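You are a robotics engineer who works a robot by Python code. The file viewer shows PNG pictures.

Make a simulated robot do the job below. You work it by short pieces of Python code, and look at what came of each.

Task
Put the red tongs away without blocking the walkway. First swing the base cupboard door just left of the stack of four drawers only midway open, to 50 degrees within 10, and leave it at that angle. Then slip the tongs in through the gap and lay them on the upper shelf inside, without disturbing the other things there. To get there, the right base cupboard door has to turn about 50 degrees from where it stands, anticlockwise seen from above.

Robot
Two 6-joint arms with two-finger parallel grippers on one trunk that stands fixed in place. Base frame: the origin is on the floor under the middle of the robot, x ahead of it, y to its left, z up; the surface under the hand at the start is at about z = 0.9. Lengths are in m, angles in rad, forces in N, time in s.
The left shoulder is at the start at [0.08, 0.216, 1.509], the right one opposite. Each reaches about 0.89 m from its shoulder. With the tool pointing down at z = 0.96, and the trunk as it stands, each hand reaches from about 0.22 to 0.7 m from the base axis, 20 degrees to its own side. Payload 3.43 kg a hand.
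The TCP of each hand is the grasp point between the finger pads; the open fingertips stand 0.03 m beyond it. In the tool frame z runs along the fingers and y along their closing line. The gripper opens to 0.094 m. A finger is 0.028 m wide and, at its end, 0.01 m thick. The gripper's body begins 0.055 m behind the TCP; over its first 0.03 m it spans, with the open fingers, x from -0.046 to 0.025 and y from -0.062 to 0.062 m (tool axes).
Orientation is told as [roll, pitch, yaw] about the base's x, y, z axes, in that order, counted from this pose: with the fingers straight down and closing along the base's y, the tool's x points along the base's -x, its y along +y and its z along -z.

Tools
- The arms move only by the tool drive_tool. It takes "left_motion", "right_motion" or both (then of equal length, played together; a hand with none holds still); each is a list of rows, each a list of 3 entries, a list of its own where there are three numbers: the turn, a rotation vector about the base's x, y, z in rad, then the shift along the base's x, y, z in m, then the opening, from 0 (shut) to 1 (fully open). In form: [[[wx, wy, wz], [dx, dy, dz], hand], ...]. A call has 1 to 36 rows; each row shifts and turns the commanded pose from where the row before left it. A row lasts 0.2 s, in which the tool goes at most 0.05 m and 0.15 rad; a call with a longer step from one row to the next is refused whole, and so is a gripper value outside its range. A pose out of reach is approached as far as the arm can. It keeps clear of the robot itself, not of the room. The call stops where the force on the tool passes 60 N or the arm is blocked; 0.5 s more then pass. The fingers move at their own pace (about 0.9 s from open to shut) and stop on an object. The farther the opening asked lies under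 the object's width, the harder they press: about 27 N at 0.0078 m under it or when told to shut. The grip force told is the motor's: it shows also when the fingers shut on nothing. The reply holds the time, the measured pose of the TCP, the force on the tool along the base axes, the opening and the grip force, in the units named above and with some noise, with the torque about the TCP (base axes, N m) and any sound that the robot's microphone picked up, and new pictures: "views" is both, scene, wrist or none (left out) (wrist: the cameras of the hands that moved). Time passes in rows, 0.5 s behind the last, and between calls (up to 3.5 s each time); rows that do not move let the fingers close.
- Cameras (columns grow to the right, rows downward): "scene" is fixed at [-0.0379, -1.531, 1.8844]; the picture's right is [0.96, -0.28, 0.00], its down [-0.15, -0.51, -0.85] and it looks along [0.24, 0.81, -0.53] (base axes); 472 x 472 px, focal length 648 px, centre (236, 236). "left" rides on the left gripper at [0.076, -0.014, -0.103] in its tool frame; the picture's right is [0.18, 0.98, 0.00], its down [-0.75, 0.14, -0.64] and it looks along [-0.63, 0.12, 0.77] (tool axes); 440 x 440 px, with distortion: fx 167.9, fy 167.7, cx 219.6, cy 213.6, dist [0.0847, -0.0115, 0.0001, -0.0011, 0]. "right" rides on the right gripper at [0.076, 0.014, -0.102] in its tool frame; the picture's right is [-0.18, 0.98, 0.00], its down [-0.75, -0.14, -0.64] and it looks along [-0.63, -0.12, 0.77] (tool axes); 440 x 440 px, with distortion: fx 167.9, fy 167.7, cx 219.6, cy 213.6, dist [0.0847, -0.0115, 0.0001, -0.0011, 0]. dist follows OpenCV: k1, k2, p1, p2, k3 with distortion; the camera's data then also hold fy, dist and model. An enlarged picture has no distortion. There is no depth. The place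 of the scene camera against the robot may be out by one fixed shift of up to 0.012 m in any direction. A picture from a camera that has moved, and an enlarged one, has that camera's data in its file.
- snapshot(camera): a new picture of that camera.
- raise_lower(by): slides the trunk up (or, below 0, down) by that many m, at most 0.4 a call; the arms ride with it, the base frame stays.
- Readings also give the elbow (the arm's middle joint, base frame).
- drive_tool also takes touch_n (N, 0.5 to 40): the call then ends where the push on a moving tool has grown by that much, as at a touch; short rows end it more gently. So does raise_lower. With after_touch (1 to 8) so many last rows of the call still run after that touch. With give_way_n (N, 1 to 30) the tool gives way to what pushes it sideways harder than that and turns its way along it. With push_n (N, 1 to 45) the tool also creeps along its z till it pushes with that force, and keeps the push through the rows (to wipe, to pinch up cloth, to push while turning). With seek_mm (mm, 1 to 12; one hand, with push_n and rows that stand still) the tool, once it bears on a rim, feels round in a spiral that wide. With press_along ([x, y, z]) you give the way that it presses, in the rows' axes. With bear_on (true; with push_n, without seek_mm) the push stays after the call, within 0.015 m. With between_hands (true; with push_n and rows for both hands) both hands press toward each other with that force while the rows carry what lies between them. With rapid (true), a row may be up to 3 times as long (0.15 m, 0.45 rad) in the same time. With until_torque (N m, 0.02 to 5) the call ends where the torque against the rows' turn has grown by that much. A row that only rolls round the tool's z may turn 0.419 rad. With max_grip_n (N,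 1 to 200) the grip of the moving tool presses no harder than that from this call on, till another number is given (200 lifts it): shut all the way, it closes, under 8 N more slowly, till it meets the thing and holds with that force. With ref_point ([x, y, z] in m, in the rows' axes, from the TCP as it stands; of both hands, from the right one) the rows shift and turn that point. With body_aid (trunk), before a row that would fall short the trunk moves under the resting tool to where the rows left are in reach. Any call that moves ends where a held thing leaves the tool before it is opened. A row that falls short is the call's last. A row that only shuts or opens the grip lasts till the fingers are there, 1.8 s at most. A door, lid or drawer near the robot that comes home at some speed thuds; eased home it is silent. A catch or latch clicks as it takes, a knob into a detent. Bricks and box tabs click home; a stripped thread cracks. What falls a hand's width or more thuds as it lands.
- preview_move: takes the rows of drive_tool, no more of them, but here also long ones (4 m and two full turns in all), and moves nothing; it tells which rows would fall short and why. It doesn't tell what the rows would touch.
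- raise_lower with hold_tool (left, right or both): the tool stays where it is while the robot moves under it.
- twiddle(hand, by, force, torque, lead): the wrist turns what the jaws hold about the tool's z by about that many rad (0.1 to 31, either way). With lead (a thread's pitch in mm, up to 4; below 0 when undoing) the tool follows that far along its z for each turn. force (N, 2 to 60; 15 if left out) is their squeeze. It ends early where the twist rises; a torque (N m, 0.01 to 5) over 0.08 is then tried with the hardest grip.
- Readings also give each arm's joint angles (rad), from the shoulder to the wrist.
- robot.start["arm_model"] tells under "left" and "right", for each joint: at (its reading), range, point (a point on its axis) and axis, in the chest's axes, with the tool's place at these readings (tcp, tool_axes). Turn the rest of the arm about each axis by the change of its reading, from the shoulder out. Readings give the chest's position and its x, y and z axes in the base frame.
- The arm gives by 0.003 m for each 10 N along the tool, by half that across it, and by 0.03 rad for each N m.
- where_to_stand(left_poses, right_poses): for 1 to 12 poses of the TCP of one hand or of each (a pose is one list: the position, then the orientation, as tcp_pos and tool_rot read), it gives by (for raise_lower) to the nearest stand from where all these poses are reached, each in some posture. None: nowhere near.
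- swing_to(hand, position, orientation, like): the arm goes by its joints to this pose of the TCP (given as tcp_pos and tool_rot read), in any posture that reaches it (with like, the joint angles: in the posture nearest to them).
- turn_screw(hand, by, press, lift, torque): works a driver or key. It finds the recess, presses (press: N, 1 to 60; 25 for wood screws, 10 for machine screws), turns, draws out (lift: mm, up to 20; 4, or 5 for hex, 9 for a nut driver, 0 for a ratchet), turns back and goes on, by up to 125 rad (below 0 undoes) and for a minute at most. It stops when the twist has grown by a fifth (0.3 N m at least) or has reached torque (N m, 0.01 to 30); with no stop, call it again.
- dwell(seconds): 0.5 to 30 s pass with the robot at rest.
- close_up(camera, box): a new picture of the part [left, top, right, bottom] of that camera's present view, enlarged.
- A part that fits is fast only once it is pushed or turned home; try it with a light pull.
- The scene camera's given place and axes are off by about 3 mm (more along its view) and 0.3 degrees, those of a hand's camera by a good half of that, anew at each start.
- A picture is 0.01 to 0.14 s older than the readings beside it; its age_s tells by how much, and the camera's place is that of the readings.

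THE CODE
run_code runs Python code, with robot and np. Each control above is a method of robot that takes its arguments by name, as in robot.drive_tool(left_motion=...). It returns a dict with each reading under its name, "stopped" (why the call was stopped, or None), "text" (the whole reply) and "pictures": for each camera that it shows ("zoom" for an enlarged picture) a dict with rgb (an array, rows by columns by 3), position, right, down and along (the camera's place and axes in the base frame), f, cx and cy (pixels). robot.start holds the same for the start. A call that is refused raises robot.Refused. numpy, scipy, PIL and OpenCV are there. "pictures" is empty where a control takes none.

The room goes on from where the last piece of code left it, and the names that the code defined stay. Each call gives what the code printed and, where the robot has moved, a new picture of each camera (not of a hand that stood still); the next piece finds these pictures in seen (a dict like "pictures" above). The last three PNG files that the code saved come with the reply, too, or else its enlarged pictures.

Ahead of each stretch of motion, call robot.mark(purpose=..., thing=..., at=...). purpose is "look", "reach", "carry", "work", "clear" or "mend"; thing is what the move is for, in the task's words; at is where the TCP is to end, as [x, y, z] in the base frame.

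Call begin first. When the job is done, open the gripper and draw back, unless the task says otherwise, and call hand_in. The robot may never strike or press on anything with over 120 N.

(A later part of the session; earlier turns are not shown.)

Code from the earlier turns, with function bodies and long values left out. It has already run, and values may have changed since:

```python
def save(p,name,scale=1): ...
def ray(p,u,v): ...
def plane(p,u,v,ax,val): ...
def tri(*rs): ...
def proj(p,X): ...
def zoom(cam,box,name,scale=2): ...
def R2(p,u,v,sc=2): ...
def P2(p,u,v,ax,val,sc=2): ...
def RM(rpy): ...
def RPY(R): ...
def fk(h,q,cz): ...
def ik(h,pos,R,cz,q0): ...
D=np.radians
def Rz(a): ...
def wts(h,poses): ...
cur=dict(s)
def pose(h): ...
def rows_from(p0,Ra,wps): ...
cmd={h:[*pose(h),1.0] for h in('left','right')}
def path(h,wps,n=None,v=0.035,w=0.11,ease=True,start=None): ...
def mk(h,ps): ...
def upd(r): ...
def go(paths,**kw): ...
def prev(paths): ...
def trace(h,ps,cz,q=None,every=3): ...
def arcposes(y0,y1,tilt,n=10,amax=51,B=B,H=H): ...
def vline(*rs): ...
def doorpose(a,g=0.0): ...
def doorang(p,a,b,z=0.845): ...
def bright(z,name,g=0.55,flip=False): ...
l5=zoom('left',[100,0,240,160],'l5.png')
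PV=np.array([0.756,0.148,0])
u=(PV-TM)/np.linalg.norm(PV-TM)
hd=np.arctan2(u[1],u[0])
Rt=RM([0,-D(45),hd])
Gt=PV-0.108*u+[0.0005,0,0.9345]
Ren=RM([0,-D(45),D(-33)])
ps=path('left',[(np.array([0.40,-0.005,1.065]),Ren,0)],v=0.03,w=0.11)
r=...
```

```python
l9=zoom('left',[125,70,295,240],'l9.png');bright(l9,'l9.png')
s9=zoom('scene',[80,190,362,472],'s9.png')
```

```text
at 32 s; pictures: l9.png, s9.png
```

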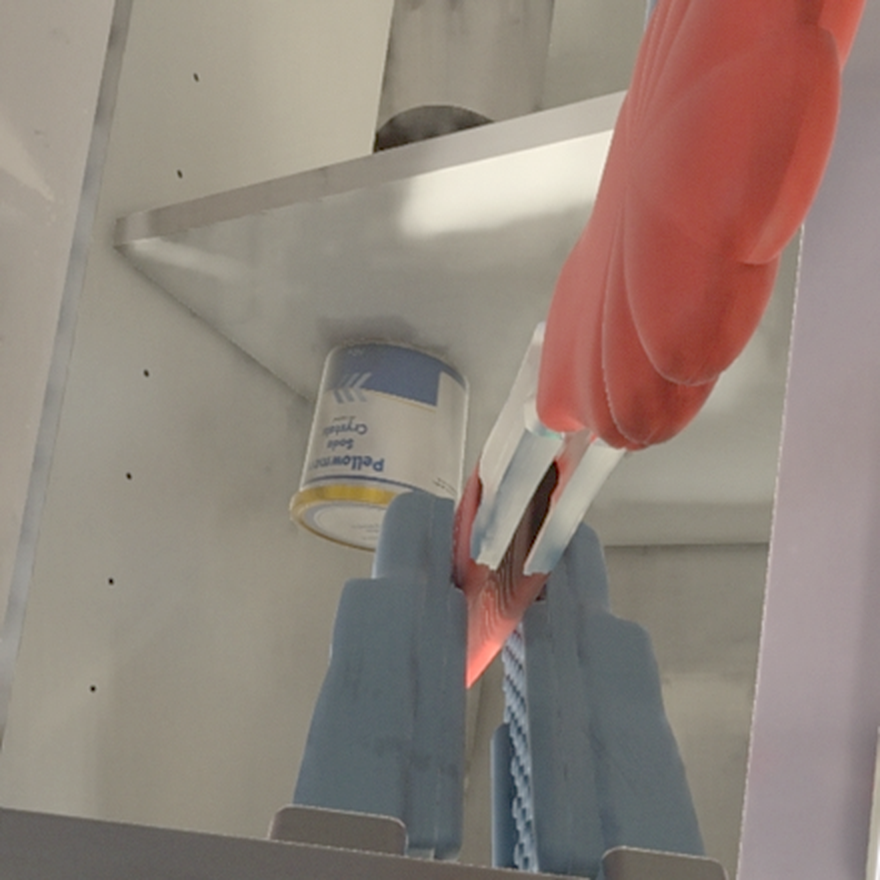

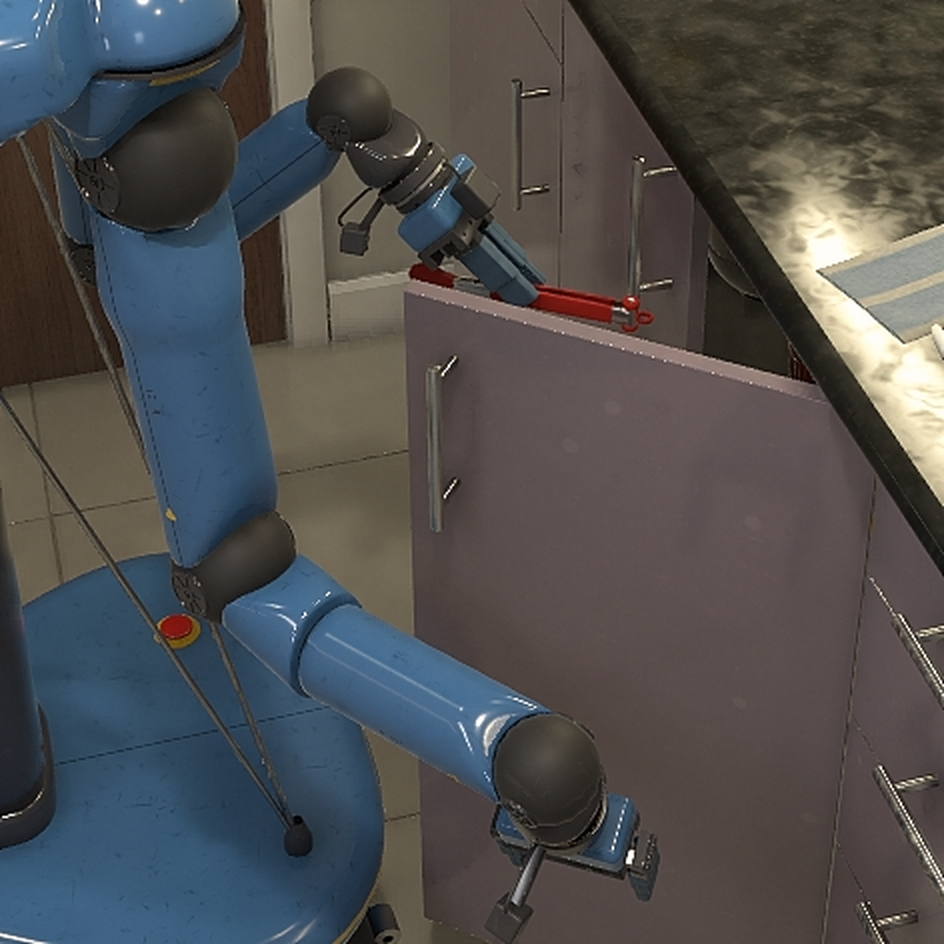

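```python
print('shelf corner',tri(R2(l9,114,246),R2(l5,127,310)))
print('hole',tri(R2(l9,146,373),R2(l5,161,462)))
for SH in (0.48,0.49):
  print('front',[P2(l9,u,v,2,SH) for u,v in[(114,246),(400,179),(610,131)]],[P2(l5,u,v,2,SH) for u,v in[(430,207)]])
  print('tin',[P2(l9,u,v,2,SH) for u,v in[(332,352),(380,342),(440,360),(468,385)]])
print('seen',[P2(l9,u,v,2,SH) for u,v in[(785,400),(775,480),(768,542),(620,500)]])
def clear(ps,cz,q=None):
    q=q if q is not None else cur['left_joint angles']
    obs={'Ldoor':(0.57,0.0),'Ldoor_in':(0.59,0.0),'Lhandle':(0.534,0.046),'Rdoor':(0.283,-0.122),'tin':(0.775,-0.295)}
    for i,(p,R,g) in enumerate(ps):
        q,e=ik('left',p,R,cz,q);pts=fk('left',q,cz)[2]
        arm=np.vstack([np.linspace(pts[1],pts[3],20),np.linspace(pts[3],pts[5],20),np.linspace(pts[5],p-0.1*R[:,2],10)])
        hand=np.array([p+R@[x,y,z] for x in(-0.046,0.025) for y in np.linspace(-0.066,0.066,5) for z in(-0.055,-0.11)]+[p+R@[-0.7071*t,0,0.7071*t] for t in np.linspace(-0.1,0.13,12)])
        if i%2==0 or i==len(ps)-1: print(i,p.round(3),q.round(2),round(e,4),'elbz',pts[3][2].round(2),{k:round(float(min(np.linalg.norm(arm[:,:2]-o,axis=1).min()-0.045,np.linalg.norm(hand[:,:2]-o,axis=1).min())),3) for k,o in obs.items()})
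PL=np.array([0.752,-0.145,0.526]);Rp=RM([0,-D(45),D(0)])
st=(cmd['left'][0]-[0,0,0.21],cmd['left'][1],0)
ps=path('left',[(np.array([0.57,-0.115,0.565]),RM([0,-D(45),D(-22)]),0),(PL+[0,0,0.03],Rp,0)],start=st)
clear(ps,0.868)
```

```text
shelf corner (array([ 0.6072, -0.3804,  0.4908]), [0.0011, 0.0011])
hole (array([ 0.643 , -0.381 ,  0.5479]), [0.0007, 0.0007])
front [array([ 0.6189, -0.3977,  0.48  ]), array([ 0.6188, -0.1995,  0.48  ]), array([ 0.6194, -0.0916,  0.48  ])] [array([ 0.6143, -0.1937,  0.48  ])]
tin [array([ 0.7525, -0.3359,  0.48  ]), array([ 0.7488, -0.294 ,  0.48  ]), array([ 0.7787, -0.2642,  0.48  ]), array([ 0.8145, -0.2606,  0.48  ])]
front [array([ 0.6079, -0.3829,  0.49  ]), array([ 0.6078, -0.1912,  0.49  ]), array([ 0.6084, -0.0869,  0.49  ])] [array([ 0.6082, -0.1872,  0.49  ])]
tin [array([ 0.7371, -0.3231,  0.49  ]), array([ 0.7335, -0.2826,  0.49  ]), array([ 0.7624, -0.2538,  0.49  ]), array([ 0.797 , -0.2503,  0.49  ])]
seen [array([ 0.8578, -0.0465,  0.49  ]), array([ 0.9885, -0.0703,  0.49  ]), array([ 1.137 , -0.0967,  0.49  ]), array([ 1.0165, -0.2077,  0.49  ])]
0 [ 0.409 -0.011  0.556] [-0.62 -0.09  0.    2.44 -0.04 -1.56  0.04] 0.0 elbz 0.5 {'Ldoor': 0.095, 'Ldoor_in': 0.107, 'Lhandle': 0.095, 'Rdoor': 0.095, 'tin': 0.334}
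2 [ 0.456 -0.041  0.558] [-0.64  0.06  0.    2.28 -0.09 -1.56  0.09] 0.0 elbz 0.51 {'Ldoor': 0.089, 'Ldoor_in': 0.102, 'Lhandle': 0.058, 'Rdoor': 0.091, 'tin': 0.28}
4 [ 0.509 -0.076  0.561] [-0.65  0.22  0.    2.08 -0.14 -1.52  0.15] 0.0 elbz 0.52 {'Ldoor': 0.04, 'Ldoor_in': 0.059, 'Lhandle': 0.056, 'Rdoor': 0.1, 'tin': 0.22}
6 [ 0.562 -0.11   0.565] [-0.66  0.38  0.    1.85 -0.19 -1.46  0.21] 0.0 elbz 0.54 {'Ldoor': 0.04, 'Ldoor_in': 0.047, 'Lhandle': 0.068, 'Rdoor': 0.097, 'tin': 0.164}
8 [ 0.624 -0.124  0.562] [-0.64  0.53  0.    1.59 -0.26 -1.38  0.32] 0.0 elbz 0.57 {'Ldoor': 0.04, 'Ldoor_in': 0.045, 'Lhandle': 0.082, 'Rdoor': 0.105, 'tin': 0.139}
10 [ 0.686 -0.134  0.559] [-0.62  0.7   0.    1.27 -0.35 -1.26  0.46] 0.0 elbz 0.61 {'Ldoor': 0.064, 'Ldoor_in': 0.057, 'Lhandle': 0.08, 'Rdoor': 0.112, 'tin': 0.142}
12 [ 0.741 -0.143  0.557] [-0.6   0.91  0.    0.86 -0.45 -1.12  0.64] 0.0 elbz 0.67 {'Ldoor': 0.055, 'Ldoor_in': 0.067, 'Lhandle': 0.073, 'Rdoor': 0.118, 'tin': 0.096}
13 [ 0.752 -0.145  0.556] [-0.6   0.97  0.    0.74 -0.47 -1.07  0.69] 0.0 elbz 0.69 {'Ldoor': 0.054, 'Ldoor_in': 0.065, 'Lhandle': 0.071, 'Rdoor': 0.119, 'tin': 0.089}
at 32 s; pictures: none, as the robot has not moved
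```

```python
PL=np.array([0.752,-0.148,0.526])
robot.mark(purpose='carry',thing='red tongs',at=[float(x) for x in PL])
r=upd(robot.raise_lower(by=-0.21));print(r['text'])
for h in cmd: cmd[h][0]=cmd[h][0]-[0,0,0.21]
MID=(np.array([0.56,-0.128,0.565]),RM([0,-D(45),D(-23)]),0)
ps=path('left',[MID,(PL+[0,0,0.022],Rp,0)],v=0.028)
t=robot.preview_move(left_motion=mk('left',ps+[(PL-[0,0,0.005],Rp,0)]))['text'];print(t)
clear(ps,0.868)
if not r['stopped'] and 'every row' in t:
    r=go({'left':ps})
    l10=zoom('left',[60,0,380,320],'l10.png');bright(l10,'l10.png')
```

```text
clock: 35.0
left_tcp_pos: [0.399, -0.0048, 0.556]
left_tool_rot: [0.003, -0.792, -0.579]
left_wrist_force: [0.0, 0.3, -0.9]
left_wrist_torque: [-0.02, 0.02, 0.01]
left_gripper_width: 0.0119
left_grasp_force: 26.6
left_joint angles: [-0.623, -0.131, 0.0, 2.48, -0.035, -1.559, 0.031]
left_elbow: [0.07, 0.2219, 0.5066]
right_tcp_pos: [0.3299, -0.4496, 0.3197]
right_tool_rot: [-0.003, -0.435, 0.962]
right_wrist_force: [0.5, -0.7, -0.5]
right_wrist_torque: [-0.01, 0.0, -0.01]
right_gripper_width: 0.0916
right_grasp_force: 0.1
right_joint angles: [0.993, 0.019, 0.0, 1.669, 0.419, -1.831, -1.874]
right_elbow: [0.1056, -0.2528, 0.5072]
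trunk travel left (down, up): [-0.2, 0.64]
chest position: [-0.0009, 0.0, 0.868]
chest axes: [[1.0, 0.0, -0.0005], [0.0, 1.0, 0.0002], [0.0005, -0.0002, 1.0]]
every row is in reach
0 [ 0.407 -0.011  0.555] [-0.63 -0.1   0.    2.45 -0.04 -1.56  0.04] 0.0 elbz 0.5 {'Ldoor': 0.096, 'Ldoor_in': 0.109, 'Lhandle': 0.097, 'Rdoor': 0.095, 'tin': 0.336}
2 [ 0.443 -0.038  0.558] [-0.65  0.03  0.    2.32 -0.08 -1.56  0.09] 0.0 elbz 0.51 {'Ldoor': 0.097, 'Ldoor_in': 0.107, 'Lhandle': 0.067, 'Rdoor': 0.087, 'tin': 0.291}
4 [ 0.485 -0.07   0.56 ] [-0.67  0.16  0.    2.16 -0.13 -1.54  0.13] 0.0 elbz 0.52 {'Ldoor': 0.061, 'Ldoor_in': 0.081, 'Lhandle': 0.06, 'Rdoor': 0.094, 'tin': 0.24}
6 [ 0.526 -0.102  0.563] [-0.68  0.29  0.    1.98 -0.17 -1.5   0.19] 0.0 elbz 0.53 {'Ldoor': 0.045, 'Ldoor_in': 0.057, 'Lhandle': 0.071, 'Rdoor': 0.089, 'tin': 0.191}
8 [ 0.569 -0.129  0.564] [-0.69  0.42  0.    1.79 -0.21 -1.44  0.25] 0.0 elbz 0.55 {'Ldoor': 0.054, 'Ldoor_in': 0.064, 'Lhandle': 0.083, 'Rdoor': 0.087, 'tin': 0.145}
10 [ 0.62  -0.134  0.56 ] [-0.66  0.53  0.    1.57 -0.27 -1.37  0.34] 0.0 elbz 0.57 {'Ldoor': 0.051, 'Ldoor_in': 0.056, 'Lhandle': 0.092, 'Rdoor': 0.098, 'tin': 0.129}
12 [ 0.672 -0.14   0.555] [-0.64  0.67  0.    1.32 -0.34 -1.27  0.45] 0.0 elbz 0.61 {'Ldoor': 0.062, 'Ldoor_in': 0.059, 'Lhandle': 0.088, 'Rdoor': 0.106, 'tin': 0.136}
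14 [ 0.724 -0.145  0.551] [-0.61  0.84  0.    0.98 -0.42 -1.15  0.59] 0.0 elbz 0.65 {'Ldoor': 0.061, 'Ldoor_in': 0.073, 'Lhandle': 0.079, 'Rdoor': 0.114, 'tin': 0.105}
16 [ 0.752 -0.148  0.548] [-0.6   0.98  0.    0.7  -0.48 -1.04  0.71] 0.0 elbz 0.7 {'Ldoor': 0.056, 'Ldoor_in': 0.067, 'Lhandle': 0.073, 'Rdoor': 0.118, 'tin': 0.086}
clock: 38.8
left_tcp_pos: [0.7515, -0.1485, 0.5474]
left_tool_rot: [-0.001, -0.789, 0.002]
left_wrist_force: [1.1, 0.3, -1.7]
left_wrist_torque: [-0.03, 0.04, 0.01]
left_gripper_width: 0.0119
left_grasp_force: 27.2
left_joint angles: [-0.606, 0.963, 0.0, 0.724, -0.483, -1.054, 0.71]
left_elbow: [0.3444, 0.0326, 0.692]
right_tcp_pos: [0.3283, -0.4506, 0.3183]
right_tool_rot: [-0.003, -0.435, 0.962]
right_wrist_force: [-0.4, -0.7, 1.0]
right_wrist_torque: [-0.01, -0.03, -0.02]
right_gripper_width: 0.0916
right_grasp_force: 0.1
right_joint angles: [0.993, 0.019, 0.0, 1.663, 0.417, -1.827, -1.876]
right_elbow: [0.105, -0.2524, 0.5066]
left joints allow a turn about the tool's z of: [3.665, -2.269]
trunk travel left (down, up): [-0.2, 0.64]
chest position: [-0.0004, 0.0004, 0.869]
chest axes: [[1.0, 0.0, -0.0004], [0.0, 1.0, 0.0001], [0.0004, -0.0001, 1.0]]
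at 39 s; pictures: scene, right, left, l10.png
```

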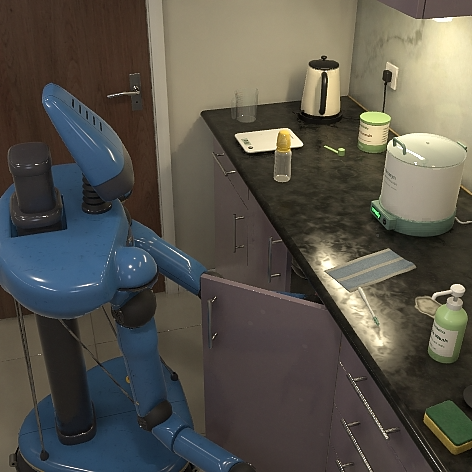

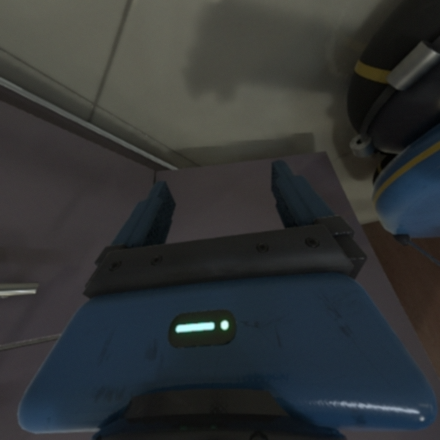

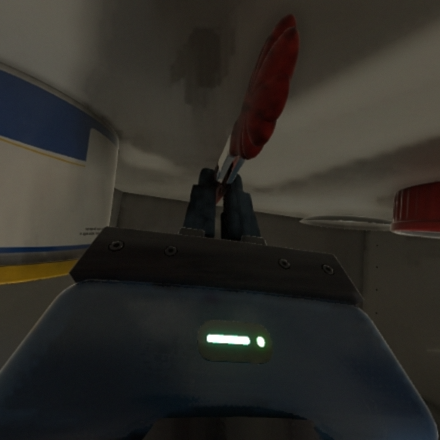

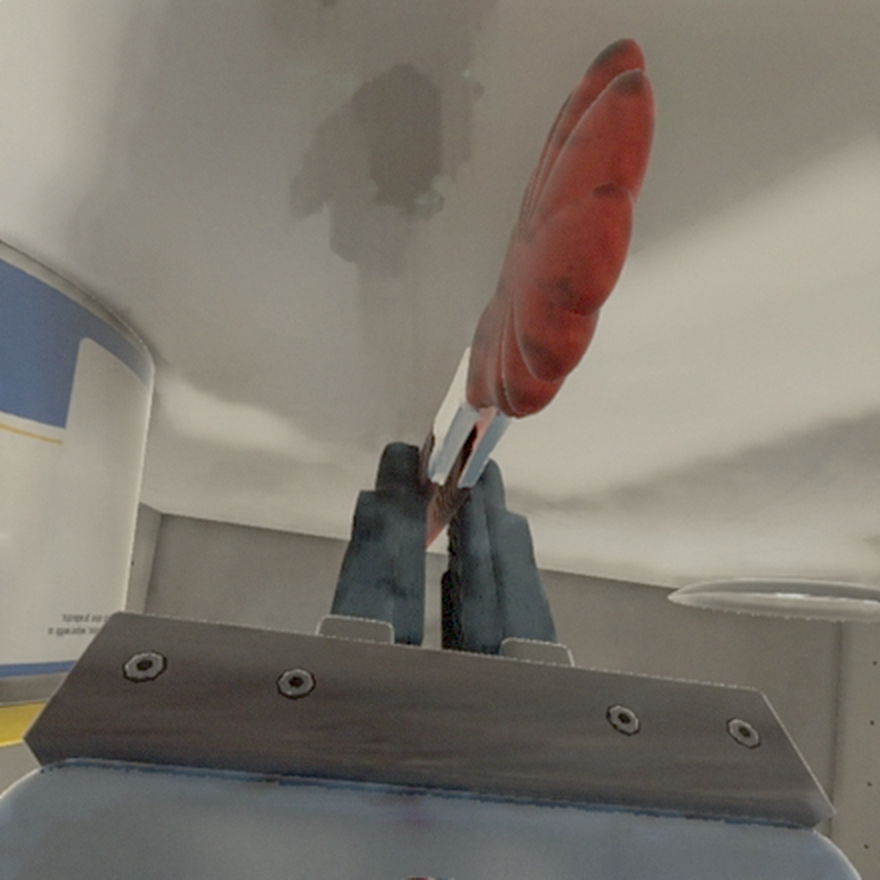

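```python
ps=path('left',[(PL-[0,0,0.005],Rp,0)],n=11,ease=False)
r=go({'left':ps},touch_n=3.0)
```

```text
clock: 41.0
left_tcp_pos: [0.7509, -0.148, 0.5304]
left_tool_rot: [0.002, -0.788, 0.0]
left_wrist_force: [-1.9, -0.2, -0.4]
left_wrist_torque: [0.0, -0.03, 0.02]
left_gripper_width: 0.0119
left_grasp_force: 26.6
left_joint angles: [-0.606, 0.97, 0.0, 0.66, -0.501, -1.002, 0.744]
left_elbow: [0.3445, 0.0352, 0.6952]
right_tcp_pos: [0.3283, -0.4506, 0.3183]
right_tool_rot: [-0.005, -0.435, 0.962]
right_wrist_force: [0.7, -0.5, -0.4]
right_wrist_torque: [-0.02, 0.03, -0.01]
right_gripper_width: 0.0916
right_grasp_force: 0.1
right_joint angles: [0.993, 0.019, 0.0, 1.663, 0.417, -1.827, -1.876]
right_elbow: [0.105, -0.2524, 0.5066]
left joints allow a turn about the tool's z of: [3.665, -2.269]
trunk travel left (down, up): [-0.2, 0.64]
chest position: [-0.0005, 0.0004, 0.869]
chest axes: [[1.0, 0.0, -0.0002], [0.0, 1.0, 0.0001], [0.0002, -0.0001, 1.0]]
stopped in row 9 (left hand): the force on the tool changed by as much as was asked; the commanded pose now lies on the row's line, as far along as the tool got
at 41 s; pictures: scene, left
```

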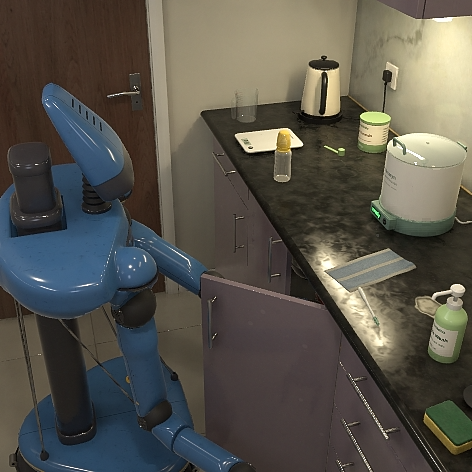

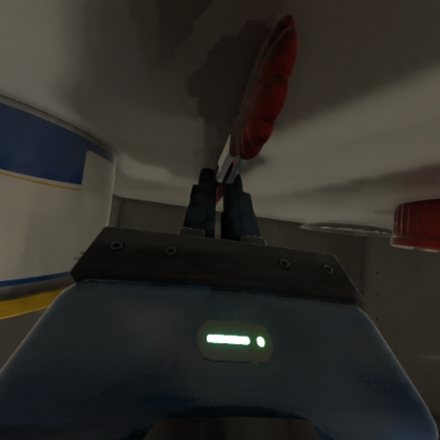

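```python
p0,Ra,_=cmd['left']
robot.mark(purpose='clear',thing='red tongs',at=[0.40,-0.005,0.60])
r=go({'left':[(p0,Ra,g) for g in (0.16,0.24,0.33,0.42,0.52,0.64,0.8)]})
l11=zoom('left',[60,0,380,320],'l11.png');bright(l11,'l11.png')
```

```text
clock: 43.8
left_tcp_pos: [0.7507, -0.1481, 0.5302]
left_tool_rot: [0.004, -0.788, -0.002]
left_wrist_force: [0.4, 0.1, -0.6]
left_mean force: [-0.15, 0.08, -0.06]
left_wrist_torque: [-0.04, 0.01, -0.04]
left_gripper_width: 0.0757
left_grasp_force: 0.0
left_joint angles: [-0.607, 0.97, 0.0, 0.66, -0.503, -1.002, 0.744]
left_elbow: [0.3445, 0.0352, 0.6952]
right_tcp_pos: [0.3283, -0.4506, 0.3183]
right_tool_rot: [-0.003, -0.435, 0.962]
right_wrist_force: [-0.6, -0.2, -0.5]
right_mean force: [0.03, -0.01, 0.17]
right_wrist_torque: [0.0, -0.02, 0.04]
right_gripper_width: 0.0916
right_grasp_force: 0.2
right_joint angles: [0.993, 0.019, 0.0, 1.663, 0.417, -1.827, -1.876]
right_elbow: [0.105, -0.2524, 0.5066]
left joints allow a turn about the tool's z of: [3.665, -2.269]
trunk travel left (down, up): [-0.2, 0.64]
chest position: [-0.0005, 0.0004, 0.869]
chest axes: [[1.0, 0.0, -0.0003], [0.0, 1.0, 0.0002], [0.0003, -0.0002, 1.0]]
at 44 s; pictures: scene, left, l11.png
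```

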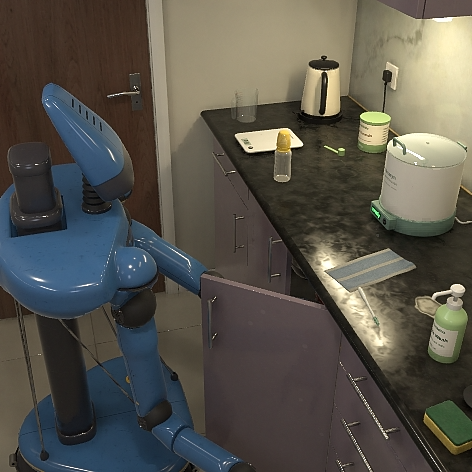

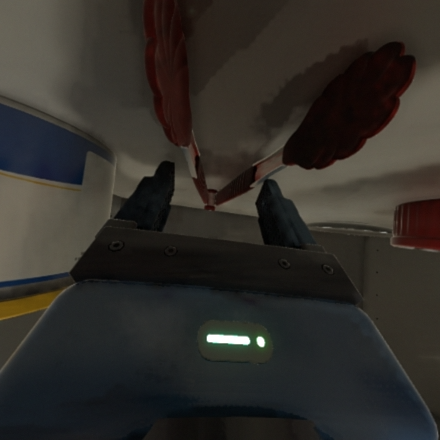

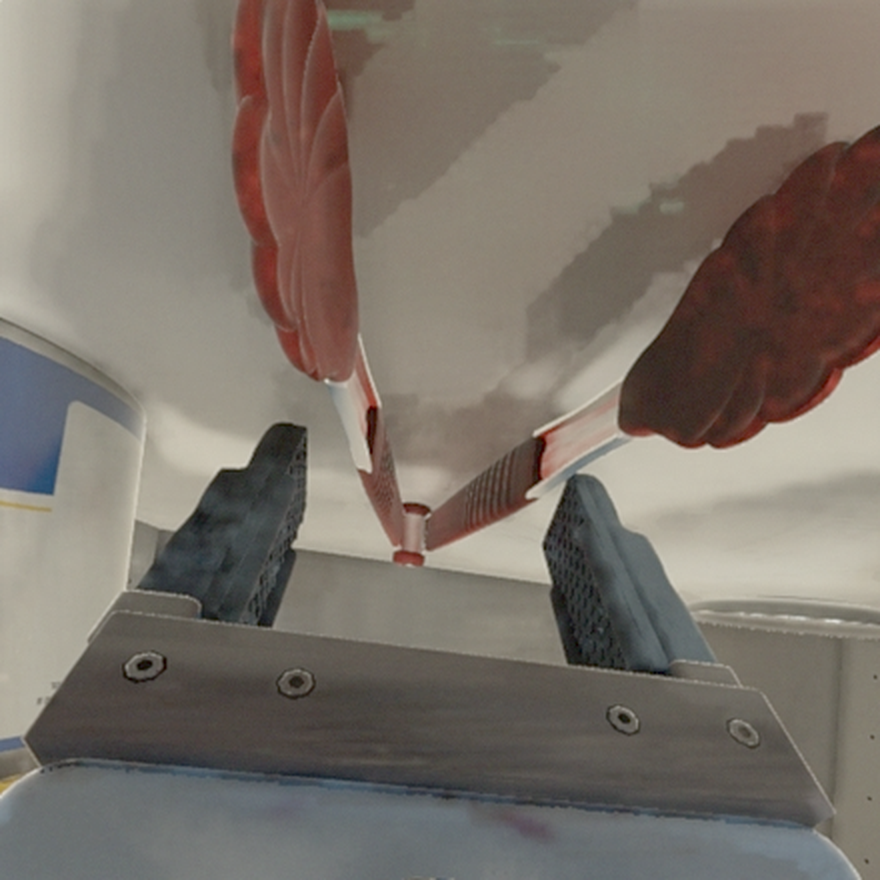

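```python
END=np.array([0.408,-0.008,0.57])
robot.mark(purpose='clear',thing='red tongs',at=[float(x) for x in END])
ps=path('left',[(p0+[-0.006,0,0.052],Rp,0.8),(np.array([0.56,-0.128,0.588]),MID[1],0.8),(END,Ren,1.0)],v=0.03)
t=robot.preview_move(left_motion=mk('left',ps))['text'];print(t)
if 'every row' in t:
    r=go({'left':ps})
    l12=zoom('left',[130,70,310,250],'l12.png');bright(l12,'l12.png')
    s12=zoom('scene',[150,250,372,472],'s12.png')
```

```text
every row is in reach
clock: 47.6
left_tcp_pos: [0.4076, -0.0072, 0.5735]
left_tool_rot: [-0.009, -0.784, -0.572]
left_wrist_force: [-0.5, -0.5, 0.1]
left_wrist_torque: [0.02, 0.03, 0.0]
left_gripper_width: 0.0932
left_grasp_force: 0.0
left_joint angles: [-0.604, -0.065, 0.0, 2.484, -0.014, -1.634, 0.023]
left_elbow: [0.0905, 0.2081, 0.5047]
right_tcp_pos: [0.3283, -0.4507, 0.3184]
right_tool_rot: [-0.005, -0.435, 0.962]
right_wrist_force: [-0.3, 0.6, 0.1]
right_wrist_torque: [-0.01, 0.0, -0.01]
right_gripper_width: 0.0916
right_grasp_force: 0.0
right_joint angles: [0.993, 0.019, 0.0, 1.663, 0.417, -1.827, -1.876]
right_elbow: [0.105, -0.2524, 0.5066]
left joints allow a turn about the tool's z of: [2.967, -2.967]
trunk travel left (down, up): [-0.2, 0.64]
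chest position: [-0.0006, 0.0004, 0.869]
chest axes: [[1.0, 0.0, -0.0002], [0.0, 1.0, 0.0001], [0.0002, -0.0001, 1.0]]
at 48 s; pictures: scene, left, l12.png, s12.png
```

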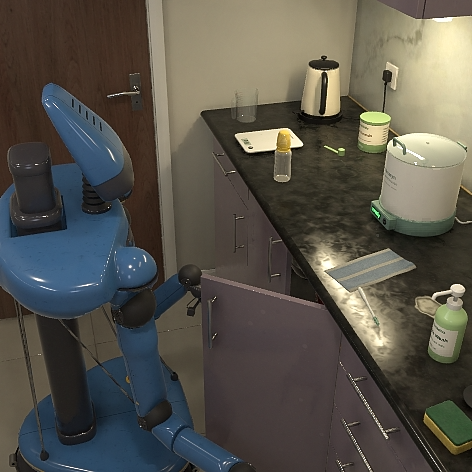

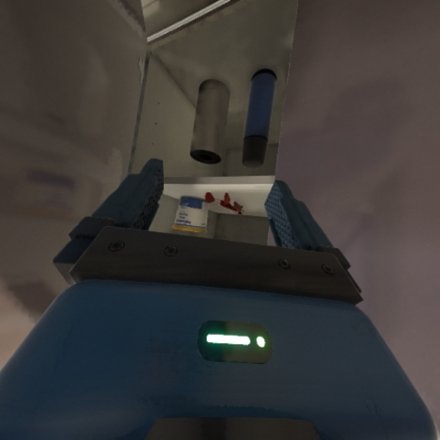

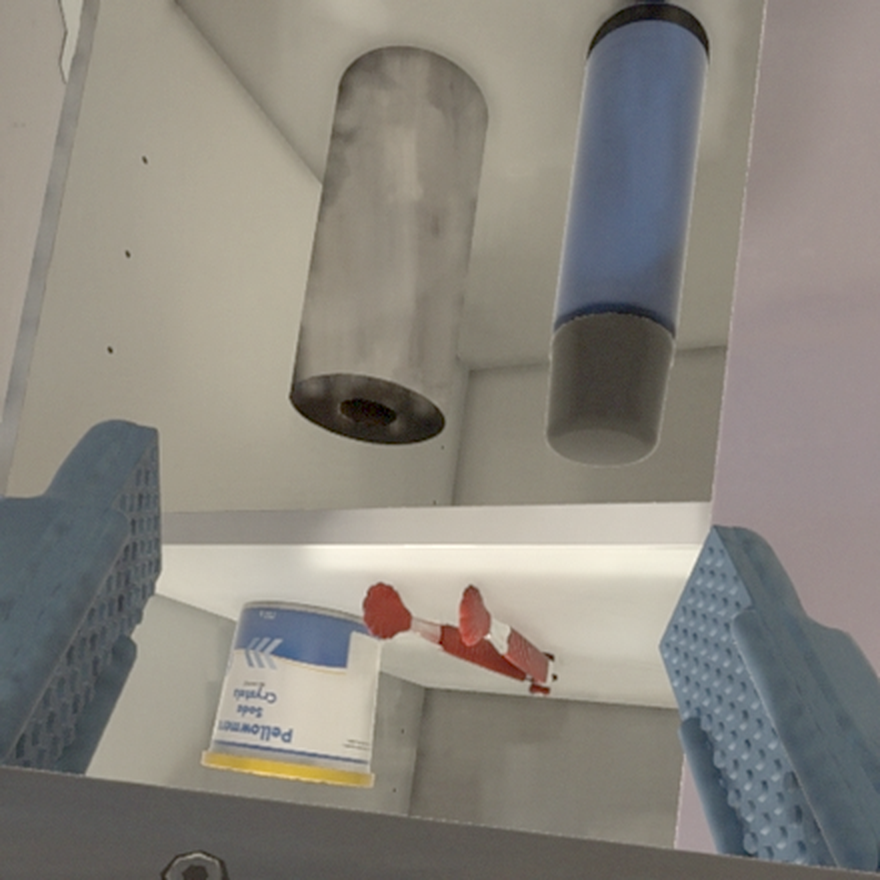

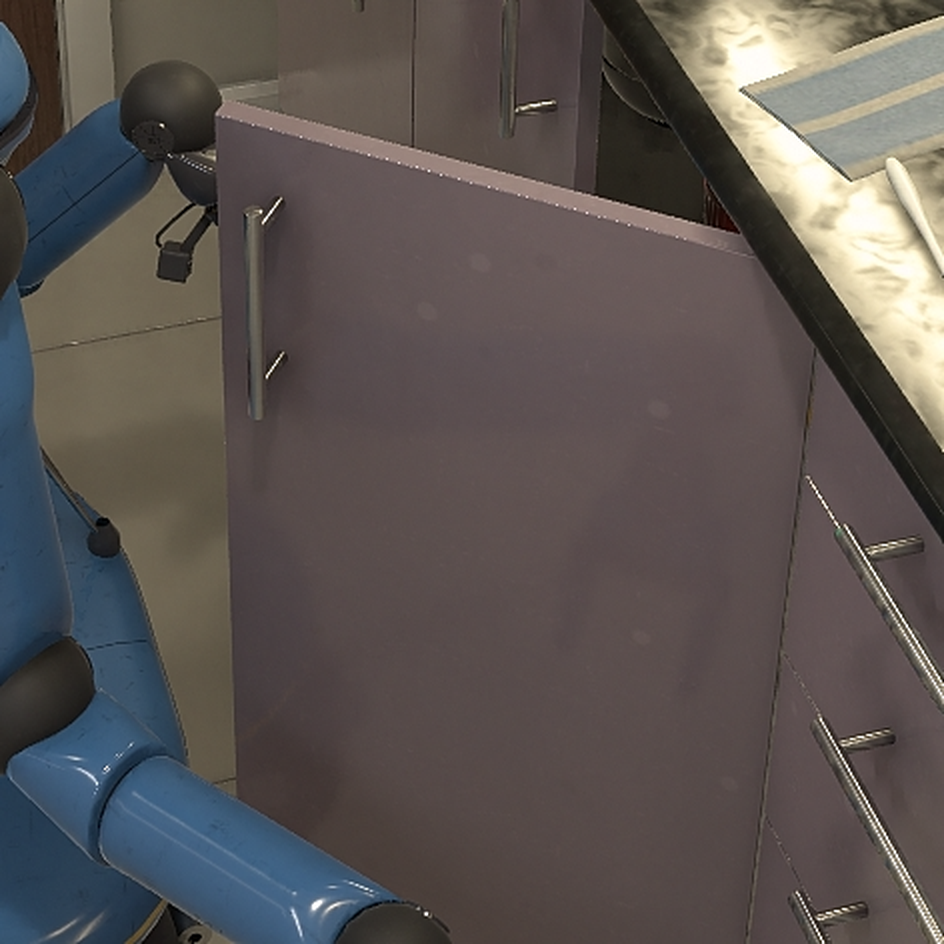

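```python
print('door',doorang(s12,(217,114),(750,254))[2])
print('tong heads, pivot',[P2(l12,u,v,2,0.492) for u,v in[(382,584),(470,586),(545,654)]],'edge',P2(l12,430,545,2,0.492))
print('tin',[P2(l12,u,v,2,0.492) for u,v in[(243,605),(300,604),(380,640)]])
```

```text
door 50.081138932202236
tong heads, pivot [array([ 0.6812, -0.1823,  0.492 ]), array([ 0.6803, -0.1295,  0.492 ]), array([ 0.8719, -0.1518,  0.492 ])] edge [ 0.611  -0.1188  0.492 ]
tin [array([ 0.7501, -0.3323,  0.492 ]), array([ 0.7394, -0.2768,  0.492 ]), array([ 0.8559, -0.2819,  0.492 ])]
at 48 s; pictures: none, as the robot has not moved
```

Request:
hand_in()

```text
Handed in.
```

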